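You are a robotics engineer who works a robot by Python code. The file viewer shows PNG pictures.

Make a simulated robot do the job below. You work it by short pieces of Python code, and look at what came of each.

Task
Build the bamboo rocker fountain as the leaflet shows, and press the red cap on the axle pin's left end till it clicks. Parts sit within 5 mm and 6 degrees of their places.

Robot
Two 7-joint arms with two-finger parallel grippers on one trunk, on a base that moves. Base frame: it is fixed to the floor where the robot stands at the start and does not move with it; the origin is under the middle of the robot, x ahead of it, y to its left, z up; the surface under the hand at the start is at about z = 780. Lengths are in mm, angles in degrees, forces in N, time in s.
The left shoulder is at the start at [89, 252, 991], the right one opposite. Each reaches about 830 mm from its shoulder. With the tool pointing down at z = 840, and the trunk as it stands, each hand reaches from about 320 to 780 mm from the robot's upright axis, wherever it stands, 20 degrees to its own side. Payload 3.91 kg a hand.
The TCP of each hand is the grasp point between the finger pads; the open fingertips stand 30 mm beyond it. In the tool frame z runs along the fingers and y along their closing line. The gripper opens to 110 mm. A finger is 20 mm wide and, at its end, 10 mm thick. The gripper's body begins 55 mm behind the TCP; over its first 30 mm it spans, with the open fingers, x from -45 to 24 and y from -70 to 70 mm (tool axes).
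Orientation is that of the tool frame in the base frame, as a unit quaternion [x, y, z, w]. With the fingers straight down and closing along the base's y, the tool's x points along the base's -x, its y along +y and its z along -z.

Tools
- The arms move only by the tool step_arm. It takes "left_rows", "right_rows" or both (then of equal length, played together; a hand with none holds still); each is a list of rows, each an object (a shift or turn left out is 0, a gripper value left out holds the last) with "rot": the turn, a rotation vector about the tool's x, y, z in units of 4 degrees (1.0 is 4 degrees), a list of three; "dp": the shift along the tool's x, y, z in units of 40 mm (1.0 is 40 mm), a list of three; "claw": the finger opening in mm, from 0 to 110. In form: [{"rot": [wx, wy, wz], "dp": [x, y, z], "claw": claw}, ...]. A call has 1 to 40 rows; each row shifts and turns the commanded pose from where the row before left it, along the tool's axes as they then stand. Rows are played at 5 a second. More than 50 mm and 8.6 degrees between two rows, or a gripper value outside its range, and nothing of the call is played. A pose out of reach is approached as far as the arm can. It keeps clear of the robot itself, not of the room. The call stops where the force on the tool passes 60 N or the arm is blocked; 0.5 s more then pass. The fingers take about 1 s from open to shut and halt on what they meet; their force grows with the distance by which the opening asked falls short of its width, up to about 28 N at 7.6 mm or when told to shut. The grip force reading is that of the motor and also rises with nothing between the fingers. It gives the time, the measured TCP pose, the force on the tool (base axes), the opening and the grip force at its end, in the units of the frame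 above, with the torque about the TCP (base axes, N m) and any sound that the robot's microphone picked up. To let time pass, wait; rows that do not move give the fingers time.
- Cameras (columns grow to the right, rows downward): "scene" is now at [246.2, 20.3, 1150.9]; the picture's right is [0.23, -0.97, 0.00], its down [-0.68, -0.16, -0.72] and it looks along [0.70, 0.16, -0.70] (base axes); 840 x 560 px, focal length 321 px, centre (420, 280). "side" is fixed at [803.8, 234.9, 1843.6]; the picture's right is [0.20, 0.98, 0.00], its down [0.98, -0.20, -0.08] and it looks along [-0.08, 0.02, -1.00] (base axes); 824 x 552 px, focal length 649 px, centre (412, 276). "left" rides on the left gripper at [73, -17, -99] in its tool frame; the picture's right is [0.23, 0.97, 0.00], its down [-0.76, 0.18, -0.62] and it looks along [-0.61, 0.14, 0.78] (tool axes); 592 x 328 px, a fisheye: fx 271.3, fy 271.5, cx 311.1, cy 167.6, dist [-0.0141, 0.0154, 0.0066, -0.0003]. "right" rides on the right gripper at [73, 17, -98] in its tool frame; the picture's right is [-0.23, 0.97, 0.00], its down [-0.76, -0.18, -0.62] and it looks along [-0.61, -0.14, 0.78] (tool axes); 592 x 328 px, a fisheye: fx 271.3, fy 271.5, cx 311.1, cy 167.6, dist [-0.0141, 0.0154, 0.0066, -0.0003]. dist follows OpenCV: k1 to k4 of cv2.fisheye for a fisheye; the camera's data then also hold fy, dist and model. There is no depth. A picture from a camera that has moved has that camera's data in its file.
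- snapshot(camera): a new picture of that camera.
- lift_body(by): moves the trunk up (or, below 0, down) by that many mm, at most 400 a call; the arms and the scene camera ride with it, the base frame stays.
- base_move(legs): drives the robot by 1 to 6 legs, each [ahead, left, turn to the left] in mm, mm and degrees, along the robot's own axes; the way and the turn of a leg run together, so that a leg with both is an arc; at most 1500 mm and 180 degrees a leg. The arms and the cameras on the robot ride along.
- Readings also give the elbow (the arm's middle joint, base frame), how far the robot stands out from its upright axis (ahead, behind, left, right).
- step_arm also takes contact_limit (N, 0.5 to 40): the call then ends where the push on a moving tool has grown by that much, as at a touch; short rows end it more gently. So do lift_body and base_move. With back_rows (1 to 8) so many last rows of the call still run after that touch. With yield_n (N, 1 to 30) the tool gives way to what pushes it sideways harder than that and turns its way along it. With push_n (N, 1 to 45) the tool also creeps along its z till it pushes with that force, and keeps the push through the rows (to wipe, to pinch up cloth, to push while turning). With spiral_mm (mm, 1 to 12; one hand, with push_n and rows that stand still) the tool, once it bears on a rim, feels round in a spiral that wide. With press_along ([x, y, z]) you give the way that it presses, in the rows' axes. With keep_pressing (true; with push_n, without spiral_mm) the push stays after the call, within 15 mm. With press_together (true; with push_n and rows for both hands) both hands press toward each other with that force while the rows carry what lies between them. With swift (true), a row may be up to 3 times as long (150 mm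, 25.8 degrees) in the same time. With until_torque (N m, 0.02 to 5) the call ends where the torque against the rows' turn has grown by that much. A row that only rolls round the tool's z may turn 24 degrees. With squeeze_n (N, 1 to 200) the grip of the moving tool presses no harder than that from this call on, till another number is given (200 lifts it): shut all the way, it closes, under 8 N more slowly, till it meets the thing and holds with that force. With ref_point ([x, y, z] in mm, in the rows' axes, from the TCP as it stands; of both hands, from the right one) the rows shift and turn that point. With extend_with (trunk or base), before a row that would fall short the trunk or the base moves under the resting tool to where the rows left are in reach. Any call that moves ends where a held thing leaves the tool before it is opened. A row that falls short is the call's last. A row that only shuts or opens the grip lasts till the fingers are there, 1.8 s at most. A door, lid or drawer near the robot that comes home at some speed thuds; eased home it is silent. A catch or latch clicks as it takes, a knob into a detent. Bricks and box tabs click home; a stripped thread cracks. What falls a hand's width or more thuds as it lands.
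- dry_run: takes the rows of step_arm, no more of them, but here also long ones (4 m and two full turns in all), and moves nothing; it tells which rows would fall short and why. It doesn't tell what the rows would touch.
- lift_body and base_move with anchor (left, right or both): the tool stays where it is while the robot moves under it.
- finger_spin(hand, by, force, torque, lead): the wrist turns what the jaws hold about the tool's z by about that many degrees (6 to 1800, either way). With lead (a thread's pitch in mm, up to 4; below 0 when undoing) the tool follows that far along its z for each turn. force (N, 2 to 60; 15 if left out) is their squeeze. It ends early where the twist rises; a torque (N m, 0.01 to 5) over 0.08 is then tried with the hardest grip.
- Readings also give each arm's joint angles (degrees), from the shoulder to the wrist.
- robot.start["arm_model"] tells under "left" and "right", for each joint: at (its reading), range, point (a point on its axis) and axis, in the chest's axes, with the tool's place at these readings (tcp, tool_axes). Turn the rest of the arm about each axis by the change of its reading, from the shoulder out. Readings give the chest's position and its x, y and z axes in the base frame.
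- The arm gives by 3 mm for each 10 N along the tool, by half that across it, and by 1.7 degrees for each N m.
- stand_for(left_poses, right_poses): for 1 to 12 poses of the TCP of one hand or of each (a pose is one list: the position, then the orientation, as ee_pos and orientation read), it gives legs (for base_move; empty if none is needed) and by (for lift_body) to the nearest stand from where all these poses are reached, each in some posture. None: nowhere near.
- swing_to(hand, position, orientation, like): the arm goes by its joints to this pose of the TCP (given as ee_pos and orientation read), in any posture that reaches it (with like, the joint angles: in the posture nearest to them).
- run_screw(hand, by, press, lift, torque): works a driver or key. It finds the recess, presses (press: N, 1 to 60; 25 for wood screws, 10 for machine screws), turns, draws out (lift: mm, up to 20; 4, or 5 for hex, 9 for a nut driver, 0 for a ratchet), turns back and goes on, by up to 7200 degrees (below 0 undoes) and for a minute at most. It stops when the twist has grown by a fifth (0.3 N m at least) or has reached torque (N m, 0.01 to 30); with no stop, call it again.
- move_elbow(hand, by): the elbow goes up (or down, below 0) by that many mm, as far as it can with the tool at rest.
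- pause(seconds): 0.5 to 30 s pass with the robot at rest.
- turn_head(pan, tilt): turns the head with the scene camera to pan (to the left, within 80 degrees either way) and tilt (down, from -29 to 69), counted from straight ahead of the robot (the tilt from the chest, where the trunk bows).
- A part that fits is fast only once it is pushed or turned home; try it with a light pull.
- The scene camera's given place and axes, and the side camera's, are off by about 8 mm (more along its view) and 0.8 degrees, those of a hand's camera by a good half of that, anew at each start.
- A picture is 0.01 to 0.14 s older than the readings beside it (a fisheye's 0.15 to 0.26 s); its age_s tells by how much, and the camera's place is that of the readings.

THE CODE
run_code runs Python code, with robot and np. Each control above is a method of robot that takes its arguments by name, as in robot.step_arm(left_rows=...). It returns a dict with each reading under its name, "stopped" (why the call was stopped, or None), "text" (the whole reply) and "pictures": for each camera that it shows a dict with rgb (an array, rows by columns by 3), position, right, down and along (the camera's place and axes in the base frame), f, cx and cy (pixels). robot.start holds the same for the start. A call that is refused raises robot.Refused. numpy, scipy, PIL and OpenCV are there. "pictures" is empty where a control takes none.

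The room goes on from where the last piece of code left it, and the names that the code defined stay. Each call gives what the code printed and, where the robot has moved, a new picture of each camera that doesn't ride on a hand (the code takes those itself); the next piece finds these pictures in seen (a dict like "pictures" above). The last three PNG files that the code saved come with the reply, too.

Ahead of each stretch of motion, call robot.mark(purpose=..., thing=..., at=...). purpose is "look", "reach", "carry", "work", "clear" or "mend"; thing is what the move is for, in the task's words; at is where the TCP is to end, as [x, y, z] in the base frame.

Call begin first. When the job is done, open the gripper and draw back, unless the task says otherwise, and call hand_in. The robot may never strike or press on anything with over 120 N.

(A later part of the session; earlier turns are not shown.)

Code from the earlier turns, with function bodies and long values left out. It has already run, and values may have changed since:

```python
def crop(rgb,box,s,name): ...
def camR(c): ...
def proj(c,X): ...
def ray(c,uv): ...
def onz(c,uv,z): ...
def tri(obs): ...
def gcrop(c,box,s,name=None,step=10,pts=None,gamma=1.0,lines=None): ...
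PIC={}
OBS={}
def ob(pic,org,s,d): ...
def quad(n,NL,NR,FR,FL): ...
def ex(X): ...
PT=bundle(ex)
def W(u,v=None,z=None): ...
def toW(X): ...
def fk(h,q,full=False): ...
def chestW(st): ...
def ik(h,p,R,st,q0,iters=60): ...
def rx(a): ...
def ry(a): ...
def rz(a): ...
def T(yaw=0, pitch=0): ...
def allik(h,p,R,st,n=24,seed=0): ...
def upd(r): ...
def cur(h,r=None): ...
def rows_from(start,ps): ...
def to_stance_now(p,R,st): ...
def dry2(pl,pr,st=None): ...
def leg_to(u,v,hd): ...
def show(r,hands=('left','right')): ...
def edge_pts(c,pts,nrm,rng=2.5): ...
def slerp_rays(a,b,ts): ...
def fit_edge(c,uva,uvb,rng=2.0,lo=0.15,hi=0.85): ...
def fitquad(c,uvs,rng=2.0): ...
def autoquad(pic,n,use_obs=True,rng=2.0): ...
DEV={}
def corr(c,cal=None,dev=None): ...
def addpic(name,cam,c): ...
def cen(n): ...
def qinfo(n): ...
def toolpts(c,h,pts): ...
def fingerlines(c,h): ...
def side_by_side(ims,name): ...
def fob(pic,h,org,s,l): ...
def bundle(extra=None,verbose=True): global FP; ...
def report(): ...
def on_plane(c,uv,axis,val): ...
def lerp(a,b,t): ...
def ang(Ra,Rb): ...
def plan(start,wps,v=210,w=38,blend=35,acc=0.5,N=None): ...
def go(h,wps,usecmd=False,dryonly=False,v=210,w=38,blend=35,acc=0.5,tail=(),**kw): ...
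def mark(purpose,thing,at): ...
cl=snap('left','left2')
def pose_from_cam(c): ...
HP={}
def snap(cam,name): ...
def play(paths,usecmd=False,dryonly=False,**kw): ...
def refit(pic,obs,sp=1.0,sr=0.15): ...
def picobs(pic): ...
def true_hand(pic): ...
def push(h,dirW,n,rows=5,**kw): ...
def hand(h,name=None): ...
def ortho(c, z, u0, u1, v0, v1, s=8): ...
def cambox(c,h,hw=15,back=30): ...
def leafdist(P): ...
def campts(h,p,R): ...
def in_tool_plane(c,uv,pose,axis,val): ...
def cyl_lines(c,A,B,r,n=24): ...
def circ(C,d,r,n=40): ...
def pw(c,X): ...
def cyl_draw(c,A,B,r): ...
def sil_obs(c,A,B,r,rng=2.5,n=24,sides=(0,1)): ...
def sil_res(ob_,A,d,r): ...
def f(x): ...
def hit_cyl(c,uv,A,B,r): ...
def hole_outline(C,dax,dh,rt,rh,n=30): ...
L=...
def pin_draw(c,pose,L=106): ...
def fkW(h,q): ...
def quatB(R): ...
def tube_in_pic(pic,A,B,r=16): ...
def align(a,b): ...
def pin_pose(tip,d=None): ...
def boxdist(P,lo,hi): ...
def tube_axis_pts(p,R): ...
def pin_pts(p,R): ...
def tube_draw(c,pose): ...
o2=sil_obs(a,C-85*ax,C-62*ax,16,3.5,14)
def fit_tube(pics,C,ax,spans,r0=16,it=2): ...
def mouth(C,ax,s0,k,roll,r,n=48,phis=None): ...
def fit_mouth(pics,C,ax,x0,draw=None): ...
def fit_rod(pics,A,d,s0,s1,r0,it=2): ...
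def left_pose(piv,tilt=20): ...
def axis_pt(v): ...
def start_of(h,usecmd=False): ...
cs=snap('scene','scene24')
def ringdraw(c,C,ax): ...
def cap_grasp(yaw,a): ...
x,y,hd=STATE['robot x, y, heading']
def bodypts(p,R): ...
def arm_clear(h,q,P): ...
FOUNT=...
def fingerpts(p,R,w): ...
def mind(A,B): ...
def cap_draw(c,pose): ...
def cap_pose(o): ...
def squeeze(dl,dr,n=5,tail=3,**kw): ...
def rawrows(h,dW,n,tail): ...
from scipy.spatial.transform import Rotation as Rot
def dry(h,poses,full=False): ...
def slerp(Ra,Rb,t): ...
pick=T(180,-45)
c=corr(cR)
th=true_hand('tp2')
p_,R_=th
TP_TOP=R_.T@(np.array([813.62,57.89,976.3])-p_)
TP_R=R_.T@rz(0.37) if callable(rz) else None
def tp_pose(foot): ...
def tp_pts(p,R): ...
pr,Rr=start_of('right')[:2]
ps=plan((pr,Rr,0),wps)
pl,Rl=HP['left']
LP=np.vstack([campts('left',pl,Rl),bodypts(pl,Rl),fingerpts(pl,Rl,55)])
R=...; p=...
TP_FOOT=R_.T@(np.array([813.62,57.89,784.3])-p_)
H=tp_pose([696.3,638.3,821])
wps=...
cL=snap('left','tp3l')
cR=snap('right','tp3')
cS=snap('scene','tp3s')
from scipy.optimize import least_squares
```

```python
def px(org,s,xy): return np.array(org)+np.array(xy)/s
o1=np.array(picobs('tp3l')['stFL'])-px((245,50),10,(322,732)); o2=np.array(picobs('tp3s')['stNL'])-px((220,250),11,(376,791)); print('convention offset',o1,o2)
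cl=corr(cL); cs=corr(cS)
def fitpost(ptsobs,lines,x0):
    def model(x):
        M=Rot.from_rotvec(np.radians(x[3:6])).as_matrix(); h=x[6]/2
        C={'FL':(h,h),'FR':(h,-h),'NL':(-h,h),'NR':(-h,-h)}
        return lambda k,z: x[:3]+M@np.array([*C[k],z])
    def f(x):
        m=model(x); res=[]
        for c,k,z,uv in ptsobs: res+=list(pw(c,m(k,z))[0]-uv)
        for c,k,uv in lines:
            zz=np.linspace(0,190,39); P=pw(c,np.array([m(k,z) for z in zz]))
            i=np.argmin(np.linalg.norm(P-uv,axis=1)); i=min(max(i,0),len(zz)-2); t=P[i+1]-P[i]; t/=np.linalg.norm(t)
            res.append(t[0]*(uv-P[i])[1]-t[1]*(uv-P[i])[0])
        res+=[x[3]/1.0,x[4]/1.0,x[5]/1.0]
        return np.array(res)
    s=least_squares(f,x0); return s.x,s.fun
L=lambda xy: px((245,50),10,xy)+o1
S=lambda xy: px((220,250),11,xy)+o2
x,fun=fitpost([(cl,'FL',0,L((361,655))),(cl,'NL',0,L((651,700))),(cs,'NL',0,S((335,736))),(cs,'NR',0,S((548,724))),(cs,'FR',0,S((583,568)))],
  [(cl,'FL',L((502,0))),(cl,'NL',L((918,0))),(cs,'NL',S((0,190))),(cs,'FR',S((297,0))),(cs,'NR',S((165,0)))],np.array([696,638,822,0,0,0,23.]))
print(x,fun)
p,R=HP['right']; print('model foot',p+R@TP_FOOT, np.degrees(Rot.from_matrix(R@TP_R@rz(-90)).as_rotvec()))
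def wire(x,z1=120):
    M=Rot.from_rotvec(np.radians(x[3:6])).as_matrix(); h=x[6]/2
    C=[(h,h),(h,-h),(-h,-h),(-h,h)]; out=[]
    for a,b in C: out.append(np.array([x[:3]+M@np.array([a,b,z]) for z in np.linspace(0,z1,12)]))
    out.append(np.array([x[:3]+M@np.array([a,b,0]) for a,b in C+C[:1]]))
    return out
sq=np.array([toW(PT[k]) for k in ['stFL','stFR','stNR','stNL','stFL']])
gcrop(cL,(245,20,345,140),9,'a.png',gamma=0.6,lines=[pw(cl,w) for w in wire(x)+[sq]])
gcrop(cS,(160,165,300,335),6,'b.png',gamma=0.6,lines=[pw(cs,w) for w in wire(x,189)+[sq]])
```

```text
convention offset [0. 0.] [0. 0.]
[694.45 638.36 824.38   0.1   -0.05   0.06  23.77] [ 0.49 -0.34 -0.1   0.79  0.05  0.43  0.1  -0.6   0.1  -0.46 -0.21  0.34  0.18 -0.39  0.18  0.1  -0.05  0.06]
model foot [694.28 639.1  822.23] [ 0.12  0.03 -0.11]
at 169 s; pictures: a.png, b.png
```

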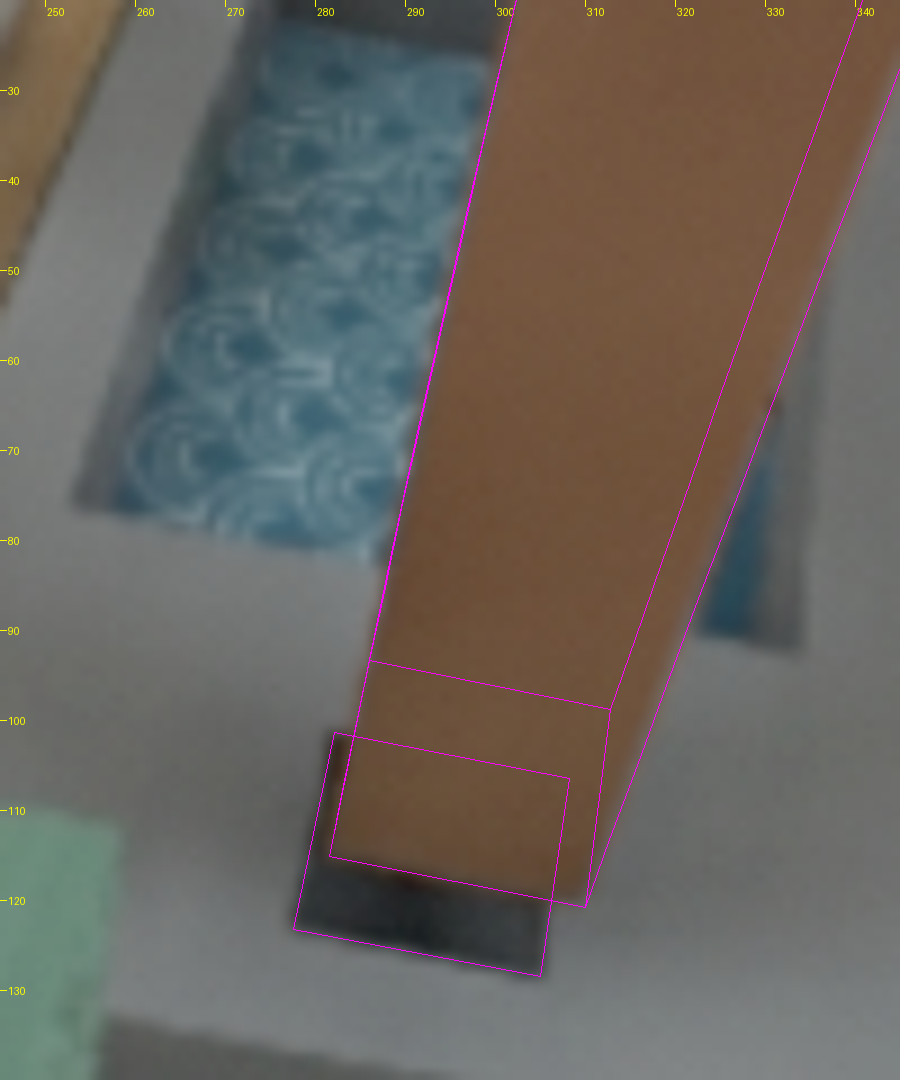

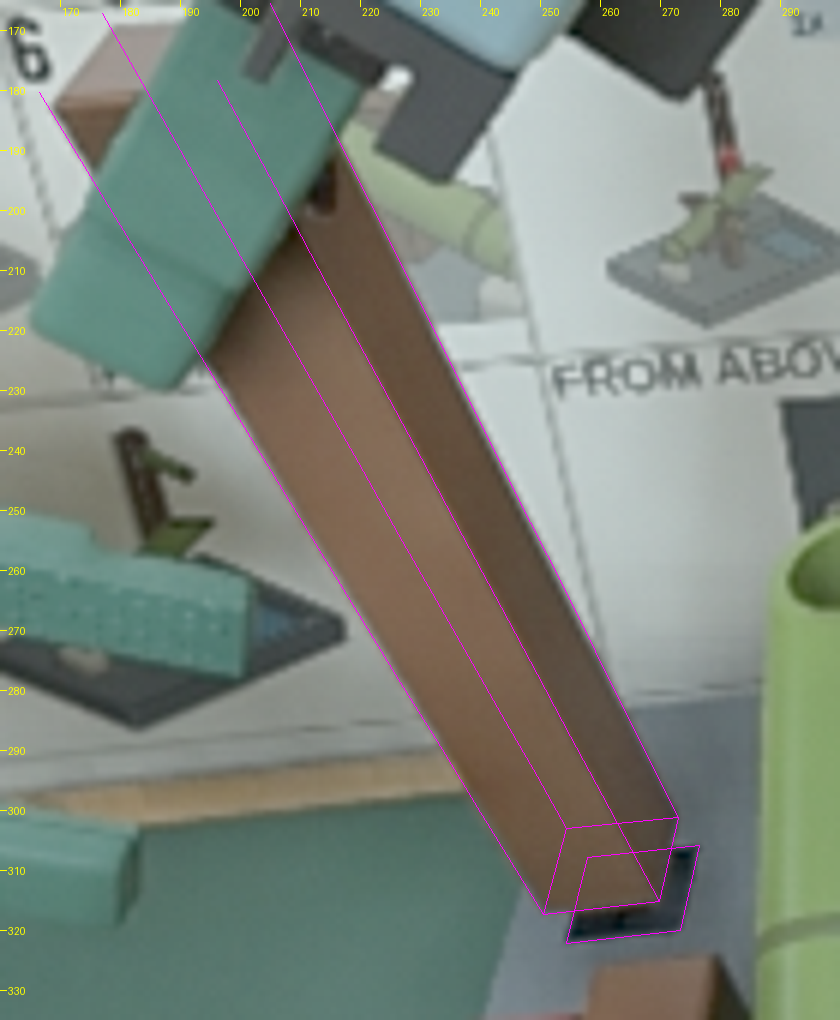

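```python
p,R=start_of('right')[:2]; XP=x.copy(); P3=HP['right'][0].copy()
r=go('right',[(p+np.array([1.87,0,-9.4]),R,0)],v=20,acc=0.3,tail=[None]*3)
cL=snap('left','tp4l'); cS=snap('scene','tp4s')
print(HP['right'][0]-P3)
DEV[[k for k in DEV if 'tp3l' in str(k)][0]] if False else None
print([k for k in DEV if 'tp3' in str(k)])
gcrop(cL,(265,85,325,140),16,'a.png',gamma=0.6)
gcrop(cS,(235,285,290,330),18,'b.png',gamma=0.6)
```

```text
right n 7 at [695.98 637.62 986.76] err [ 0.16 -1.42  0.32] rot [-0.05 -0.01  0.  ] reading-cam [ 1.6  -0.61  0.34]
t 170.6 stopped: None
right W [697.58 637.01 987.1 ] z [0.006, 0.706, -0.708] y [1.0, -0.009, 0.0] F [ 0.1 -0.2 -0.6] Tq [ 0.    0.02 -0.02] w 23.6 gf 28.4 
   q [135.5, 8.5, -80.6, 79.9, -70.5, 58.5, -16.9] elbow [ 587.  222. 1052.]
   right joints allow a turn about the tool's z of [230.0, -150.0]
[ 2.03 -1.42 -9.08]
['tp3l', 'tp3s']
at 171 s; pictures: scene, side, a.png, b.png
```

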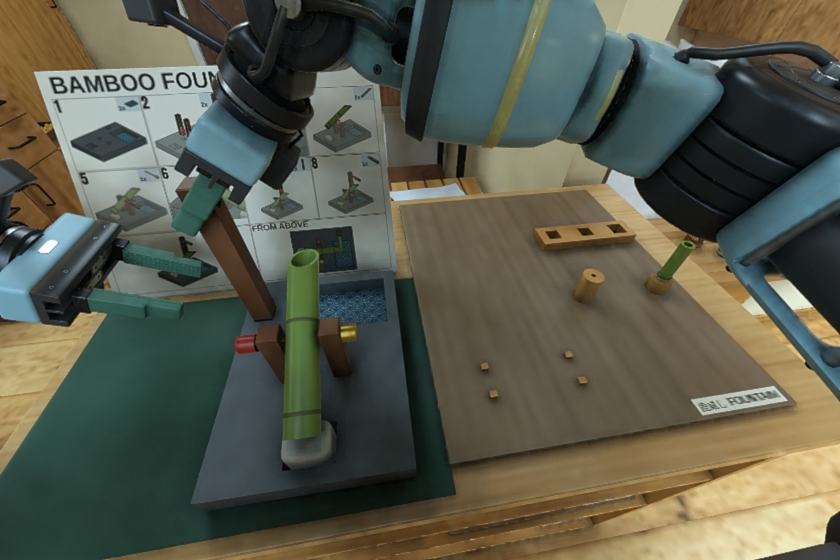

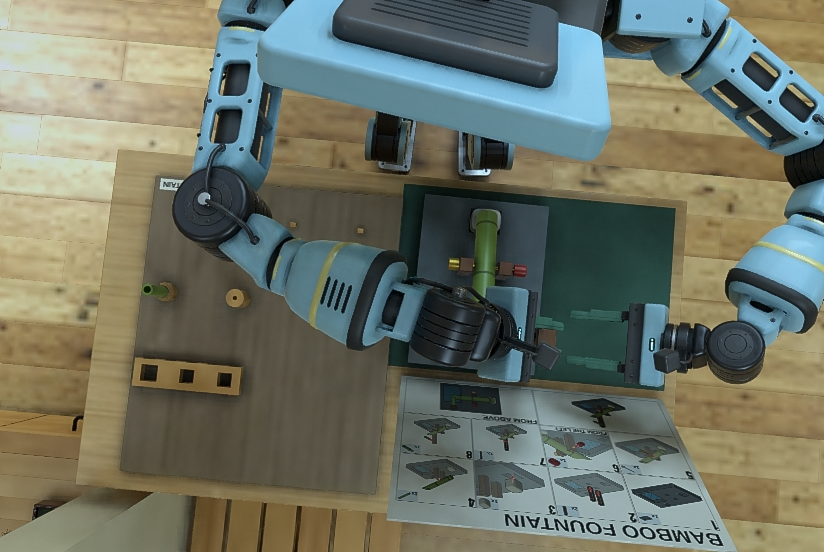

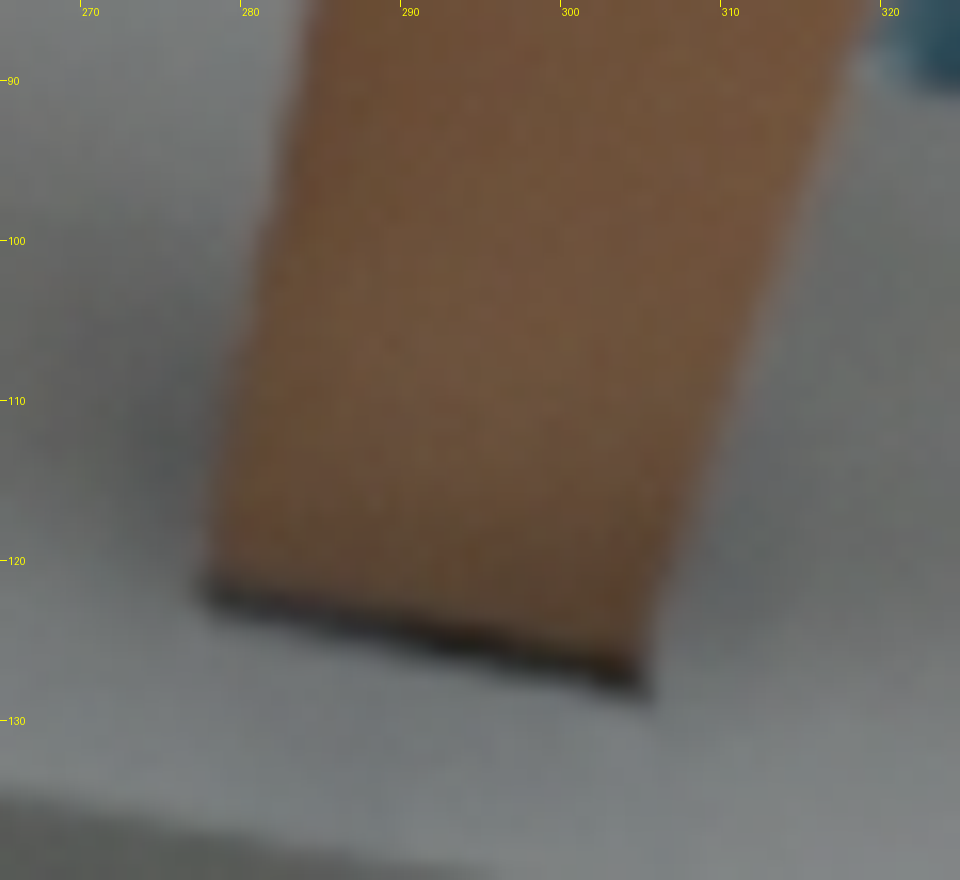

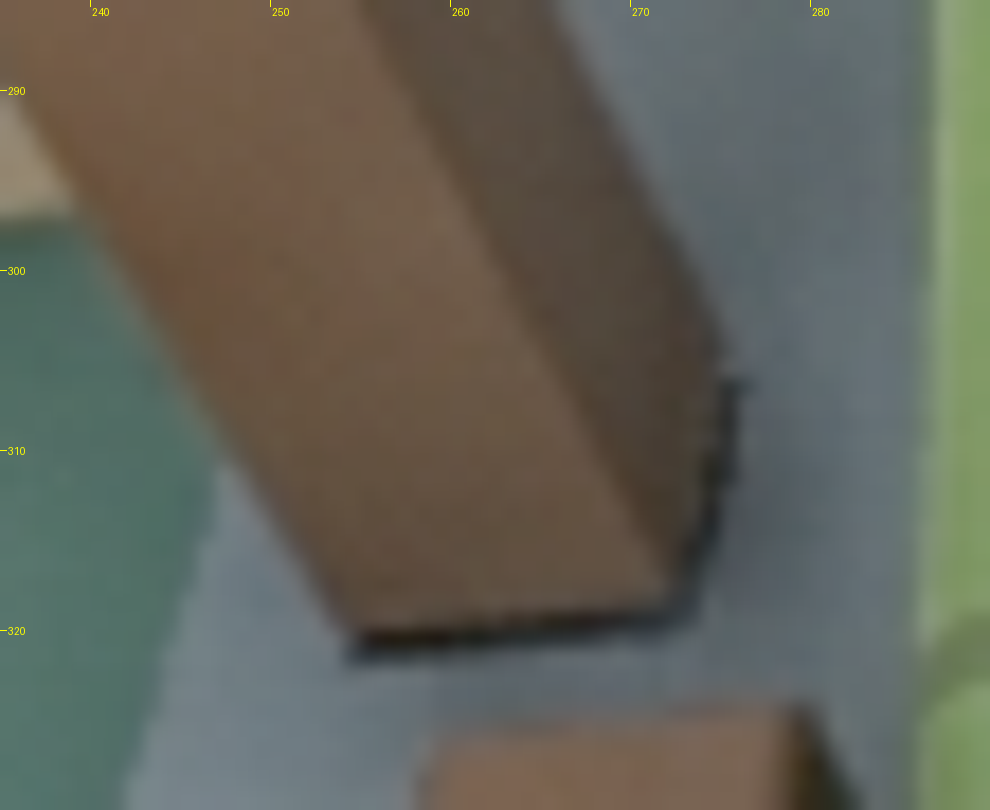

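```python
DEV['tp4l']=DEV['tp3l']; DEV['tp4s']=DEV['tp3s']
print(PIC['tp4l']['position']-PIC['tp3l']['position'],PIC['tp4s']['position']-PIC['tp3s']['position'])
# cameras stood still: use the earlier refitted poses, and check the image shift
import cv2
def shift(a,b,box):
    A=cv2.cvtColor(a['rgb'],cv2.COLOR_RGB2GRAY).astype(np.float32)[box[1]:box[3],box[0]:box[2]]; B=cv2.cvtColor(b['rgb'],cv2.COLOR_RGB2GRAY).astype(np.float32)[box[1]:box[3],box[0]:box[2]]
    M=np.eye(2,3,dtype=np.float32); cv2.findTransformECC(A,B,M,cv2.MOTION_TRANSLATION); return M[:,2]
sl_=shift(PIC['tp3l'],PIC['tp4l'],(360,10,480,130)); ss_=shift(PIC['tp3s'],PIC['tp4s'],(230,335,400,470)); print(sl_,ss_)
L=lambda xy: px((265,85),16,xy)-sl_
S=lambda xy: px((235,285),18,xy)-ss_
x,fun=fitpost([(cl,'FL',0,L((200,570))),(cl,'NL',0,L((648,655))),(cs,'NL',0,S((345,630))),(cs,'NR',0,S((680,597))),(cs,'FR',0,S((724,345)))],
  [(cl,'FL',L((312,0))),(cl,'NL',L((880,0))),(cs,'NL',S((0,75))),(cs,'FR',S((550,0))),(cs,'NR',S((355,0)))],XP)
print(x,fun)
gcrop(cL,(265,85,325,140),16,'a.png',gamma=0.6,lines=[pw(cl,w)+sl_ for w in wire(x)+[sq]])
gcrop(cS,(235,285,290,330),18,'b.png',gamma=0.6,lines=[pw(cs,w)+ss_ for w in wire(x)+[sq]])
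```

```text
[ 0.  -0.1 -0. ] [0. 0. 0.]
[-0.04 -0.03] [-0.03 -0.05]
[696.74 638.22 815.25  -0.04  -0.13   0.17  23.64] [ 0.33 -0.02 -0.33 -0.02 -0.44  0.2  -0.14 -0.11  0.38  0.06 -0.16  0.24  0.28 -0.32 -0.05 -0.04 -0.13  0.17]
at 171 s; pictures: a.png, b.png
```

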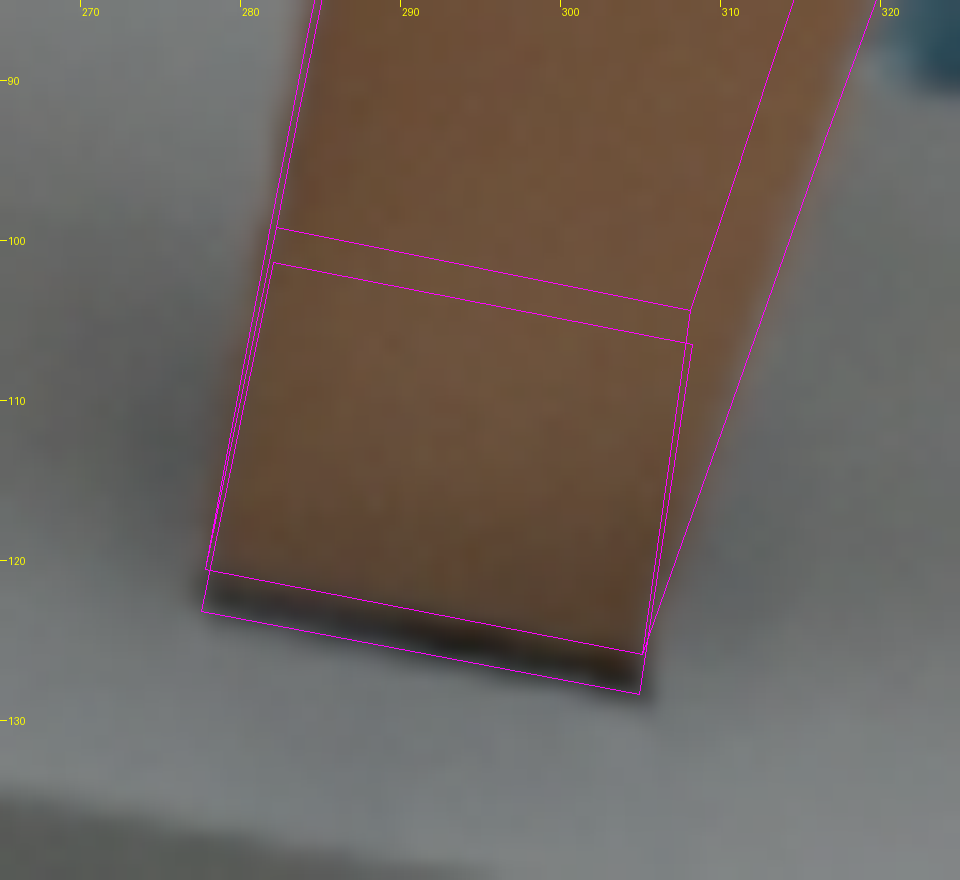

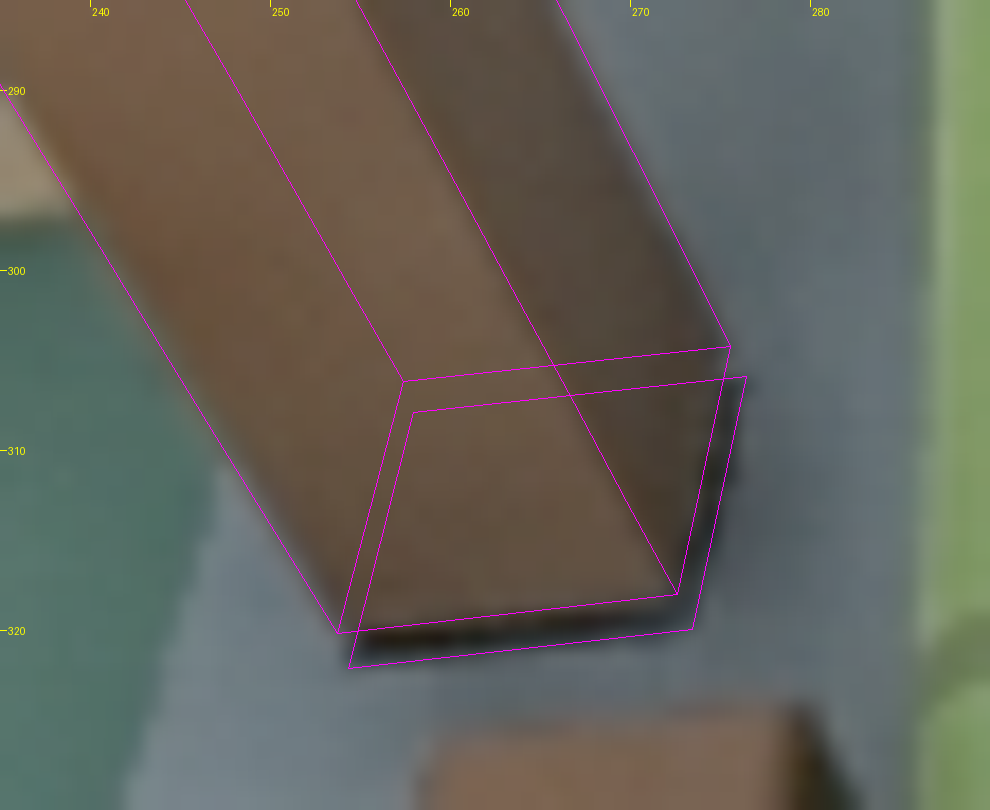

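```python
p,R=start_of('right')[:2]; P4=HP['right'][0].copy()
mark('carry','tall post',p+np.array([-0.5,0.1,-23.3]))
r=go('right',[(p+np.array([-0.5,0.1,-1.5]),R,0,0.5),(p+np.array([-0.5,0.1,-28]),R,0)],v=16,acc=0.3,contact_limit=8,tail=[None]*3)
print(HP['right'][0]-P4, r['text'][-400:])
cL=snap('left','tp5l'); cS=snap('scene','tp5s')
gcrop(cL,(265,85,325,140),16,'a.png',gamma=0.6)
gcrop(cS,(160,165,300,335),6,'b.png',gamma=0.6)
```

```text
right n 14 at [697.24 638.47 962.77] err [1.76 0.76 4.01] rot [-0.12  0.01  0.44] reading-cam [ 1.22 -0.25  0.23]
t 173.5 stopped: stopped in row 12 (right hand): the force on the tool changed by as much as was asked; the commanded pose now lies on the row's line, as far along as the tool got
right W [698.46 638.22 963.  ] z [0.001, 0.706, -0.708] y [1.0, -0.001, 0.0] F [0.  0.9 0.1] Tq [ 0.02  0.01 -0.04] w 23.6 gf 28.2 
   q [133.3, 8.9, -81.6, 81.1, -71.8, 57.1, -17.5] elbow [ 587.  223. 1039.]
   right joints allow a turn about the tool's z of [240.0, -150.0]
   stopped in row 12 (right hand) the force on the tool changed by as much as was asked; the commanded pose now lies on the row's line, as far along as the tool got
[  1.26   0.86 -23.99] t x, y, heading: [300.9, 411.6, -15.7]
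stands out: [595.0, 321.0, 605.0, 340.0]
chest position: [369.1, 390.2, 1004.7]
chest axes: [[0.7782, -0.217, -0.5893], [0.2685, 0.9633, 0.0], [0.5677, -0.1582, 0.8079]]
head pan, tilt: [-9.9, 46.1]
stopped in row 12 (right hand): the force on the tool changed by as much as was asked; the commanded pose now lies on the row's line, as far along as the tool got
at 175 s; pictures: scene, side, a.png, b.png
```

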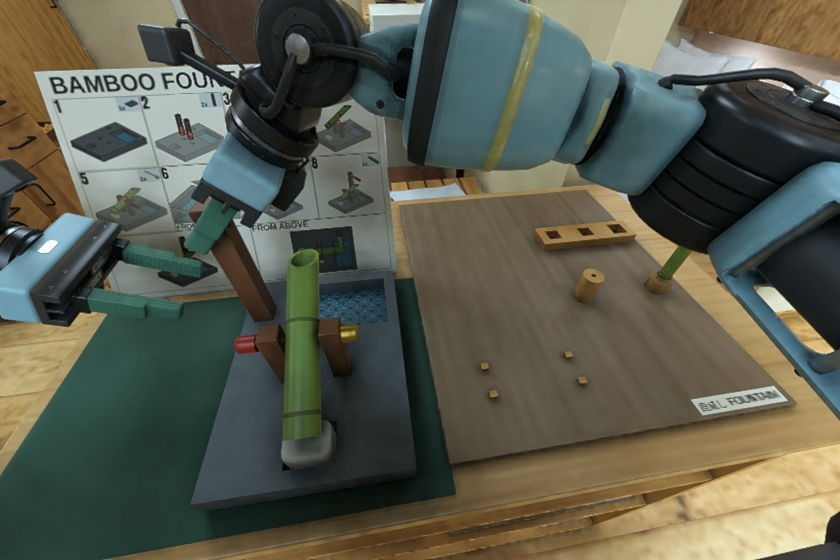

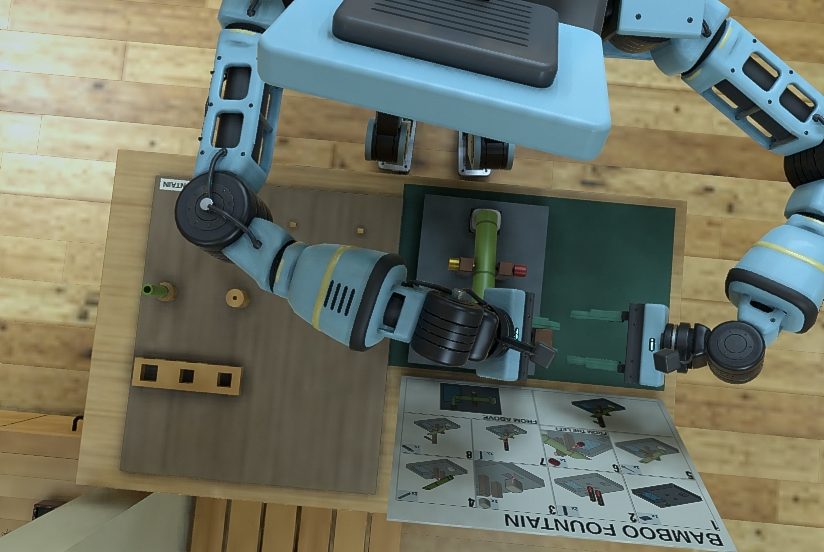

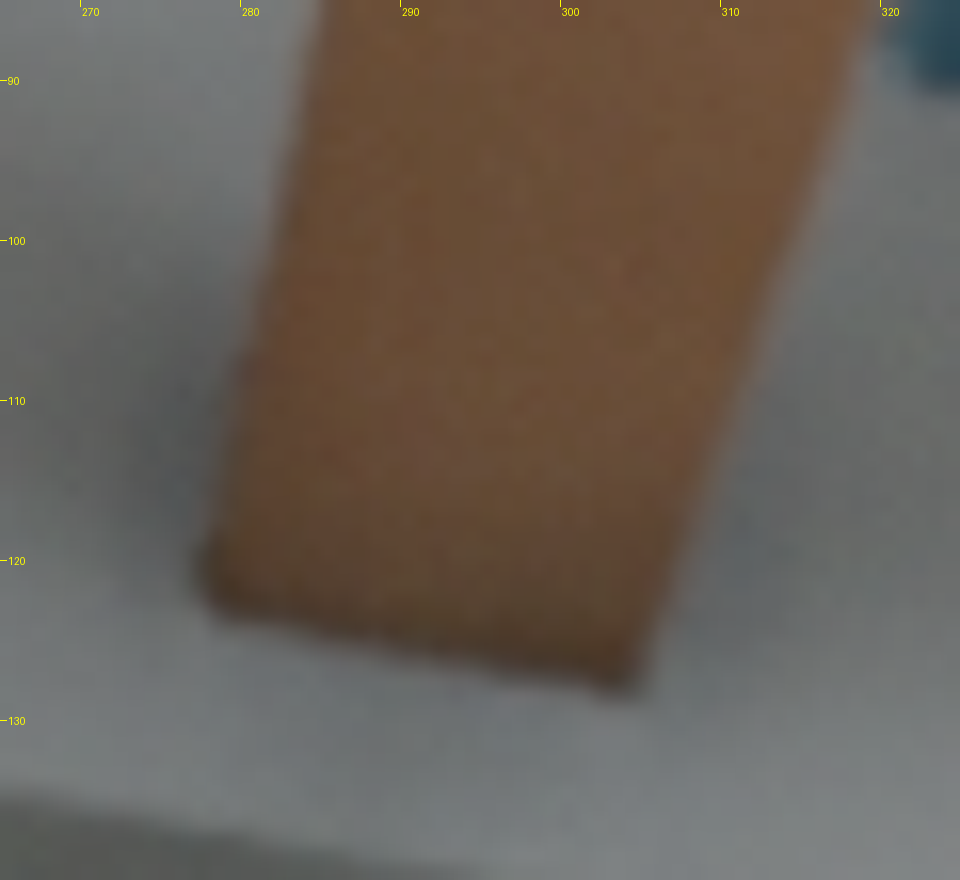

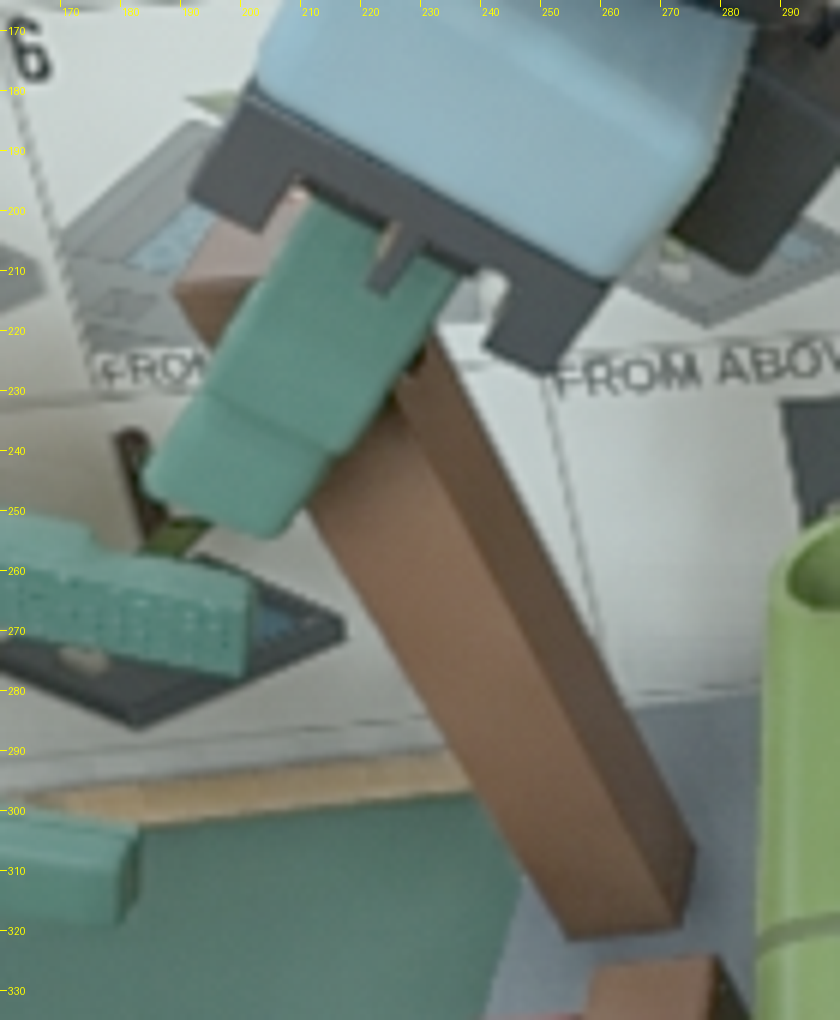

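```python
autoquad('lw1','st'); autoquad('lw1','pond'); refit('lw1',picobs('lw1'),1.0,0.2)
c=corr(PIC['lw1'])
ls=[pw(c,sq-[0,0,d]) for d in (0,20.6)]
im=PIC['lw1']
gcrop(im,(270,93,316,136),20,'a.png',gamma=0.35,lines=ls)
gcrop(im,(270,93,316,136),20,'b.png',gamma=0.35)
im=PIC['cap1']; c=corr(im)
gcrop(im,(148,140,198,186),20,'c.png',gamma=0.35,lines=[pw(c,sq-[0,0,d]) for d in (0,20.6)])
```

```text
lw1 st [[-0.2, 0.1], [-0.7, -0.2], [-0.2, -0.4], [-0.9, -0.4]]
lw1 pond [[-0.3, -0.3], [-0.3, -0.2], [-0.3, -0.1], [-0.8, -0.4]]
lw1 dev W [-0.36 -0.15 -0.63] rot [ 0.03  0.05 -0.04] rms px 0.2075267559926364
at 175 s; pictures: a.png, b.png, c.png
```

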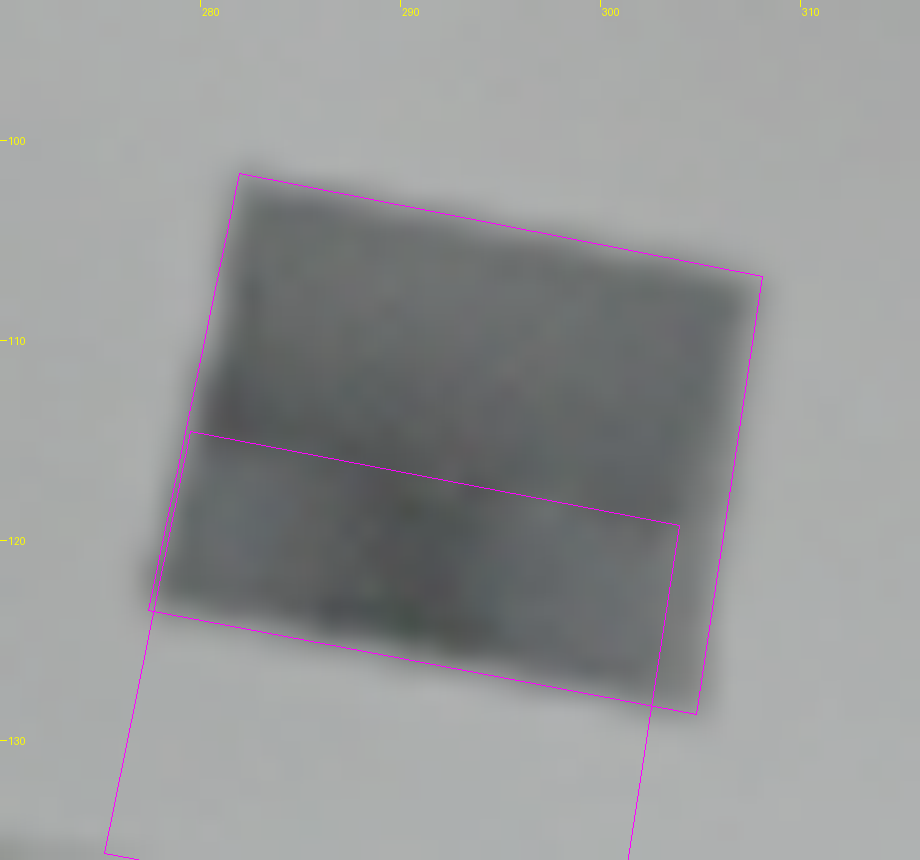

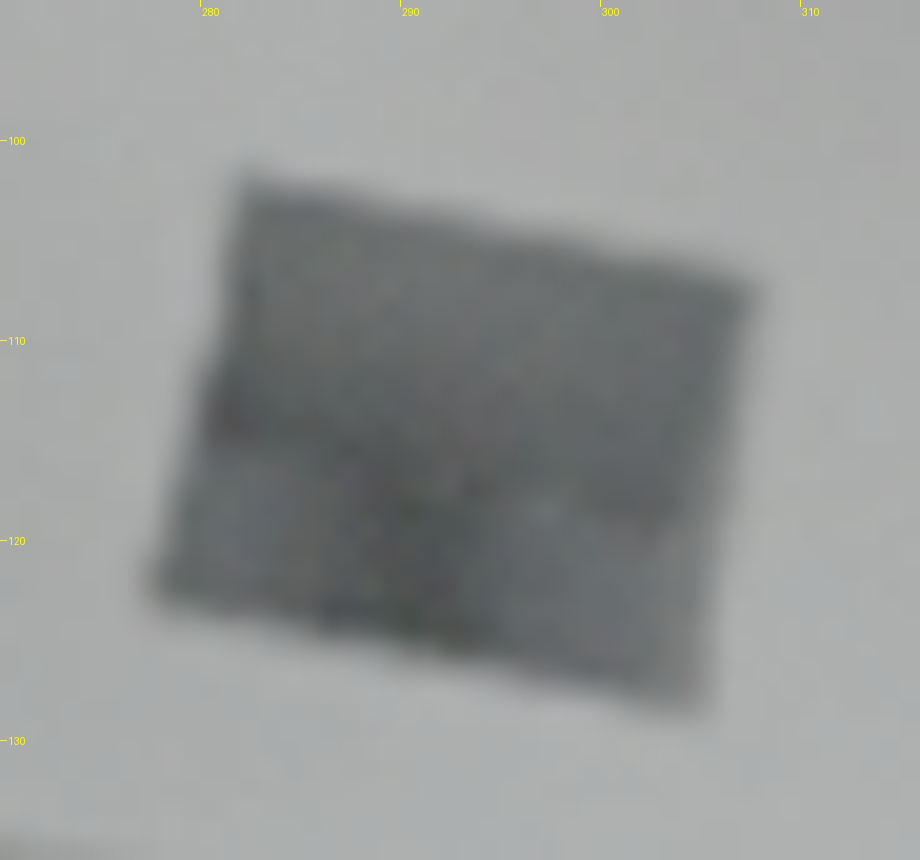

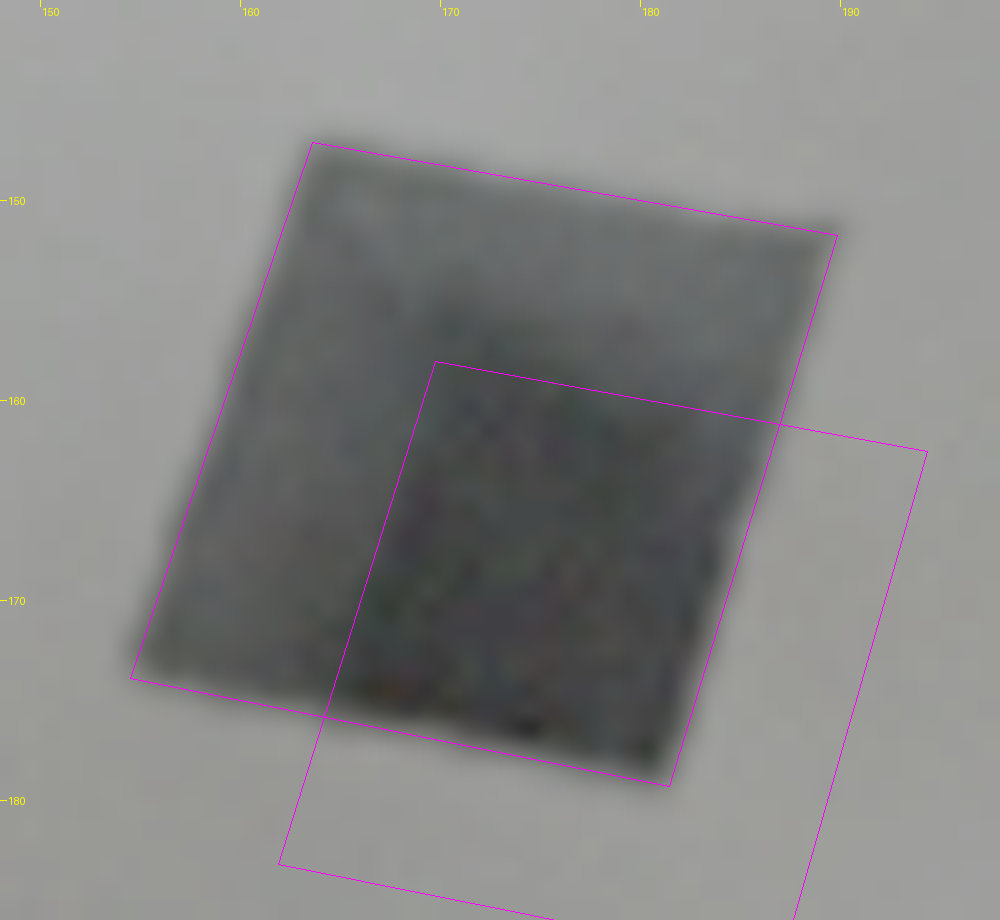

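```python
mark('work','tall post',HP['right'][0])
r=robot.step_arm(right_rows=rawrows('right',[0,0,-4.2],3,3)); upd(r); show(r,('right',)); print(r.get('right_mean force'), 'heard' in r['text'])
```

```text
t 175.9 stopped: None
right W [697.38 636.31 962.6 ] z [0.002, 0.708, -0.707] y [1.0, -0.001, 0.002] F [ 0.8 -0.4  7.8] Tq [-0.06  0.03 -0.04] w 23.6 gf 28.3 
   q [133.2, 9.1, -81.6, 81.4, -72.1, 56.8, -17.3] elbow [ 591.  221. 1040.]
   right joints allow a turn about the tool's z of [240.0, -150.0]
[-0.06, -0.02, 7.2] False
at 176 s; pictures: scene, side
```

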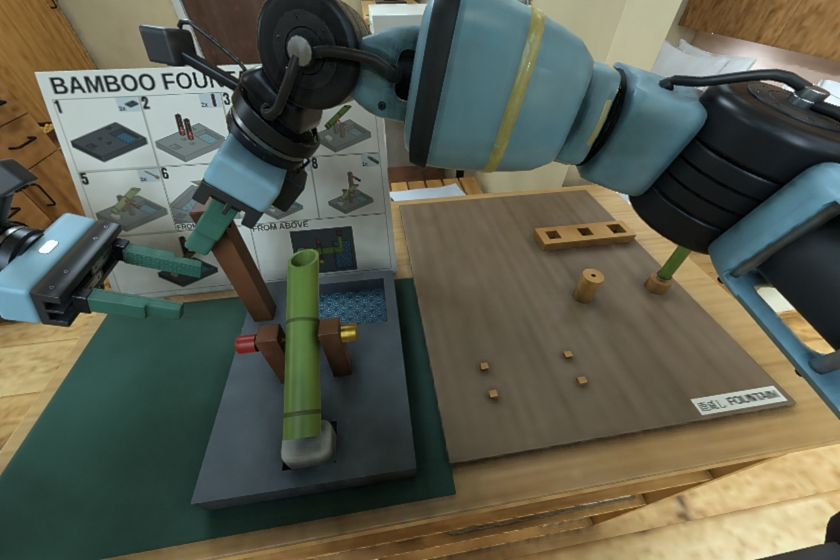

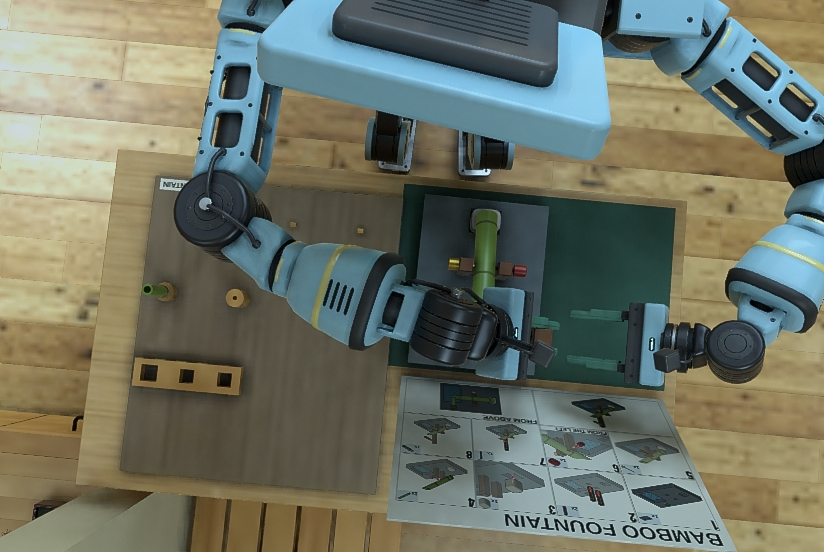

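```python
gcrop(PIC['tp1s'],(640,230,710,300),14,'a.png',gamma=0.7)
print([k for k in PIC])
pr,Rr=start_of('right')[:2]
for yaw in (-90,-70,-45,-20):
  for ln in (12,20):
    pk=T(yaw,ln); ins=T(-90,ln-90)
    Gs=np.array([683.8,66.5,870.])
    seq=[(pr+[0,-45,45],Rr),((690,330,1020),slerp(Rr,pk,0.5)),(Gs+[0,0,60],pk),(Gs,pk),(Gs+[0,0,45],pk),((690,300,985),slerp(pk,ins,0.6)),((696,500,965),ins),((696,565,965),ins)]
    print(yaw,ln,dry('right',seq)[:300])
print(dry('left',[((696,690,930),T(90,-63)),((696.3,658,945),T(90,-63))]))
```

```text
['scene0', 'right0', 'left0', 'side0', 'scene1', 'side1', 'left1', 'right1', 'right2', 'left2', 'scene2', '_right', '_left', 'right3', 'right4', 'scene4', 'right5', 'scene5', 'right6', 'right7', 'scene7', 'right8', 'right9', 'scene9', 'right10', 'side10', 'right11', 'scene11', 'side11', 'right12', 'right13', 'right14', 'scene14', 'right15', 'right16', 'scene16', 'right17', 'right18', 'right19', 'scene19', 'side19', 'left20', 'left21', 'left22', 'right23', 'left23', 'scene23', 'side23', 'right24', 'left24', 'scene24', 'right25', 'left25', 'left26', 'left27', 'left28', 'cap1', 'cap1s', 'cap1d', 'cap2', 'cap2s', 'cap2d', 'cap3', 'cap3s', 'cap3d', 'cap4d', 'cap4s', 'cap5d', 'lw1', 'lw1d', 'lw1s', 'tp1', 'tp1s', 'tp1d', 'tp2', 'tp2s', 'tp2d', 'tp3l', 'tp3', 'tp3s', 'tp3d', 'tp4l', 'tp4s', 'tp5l', 'tp5s']
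-90 12 every row is in reach
-90 20 every row is in reach
-70 12 every row is in reach
-70 20 every row is in reach
-45 12 every row is in reach
-45 20 every row is in reach
-20 12 every row is in reach
-20 20 every row is in reach
every row is in reach
at 176 s; pictures: scene, side, a.png
```

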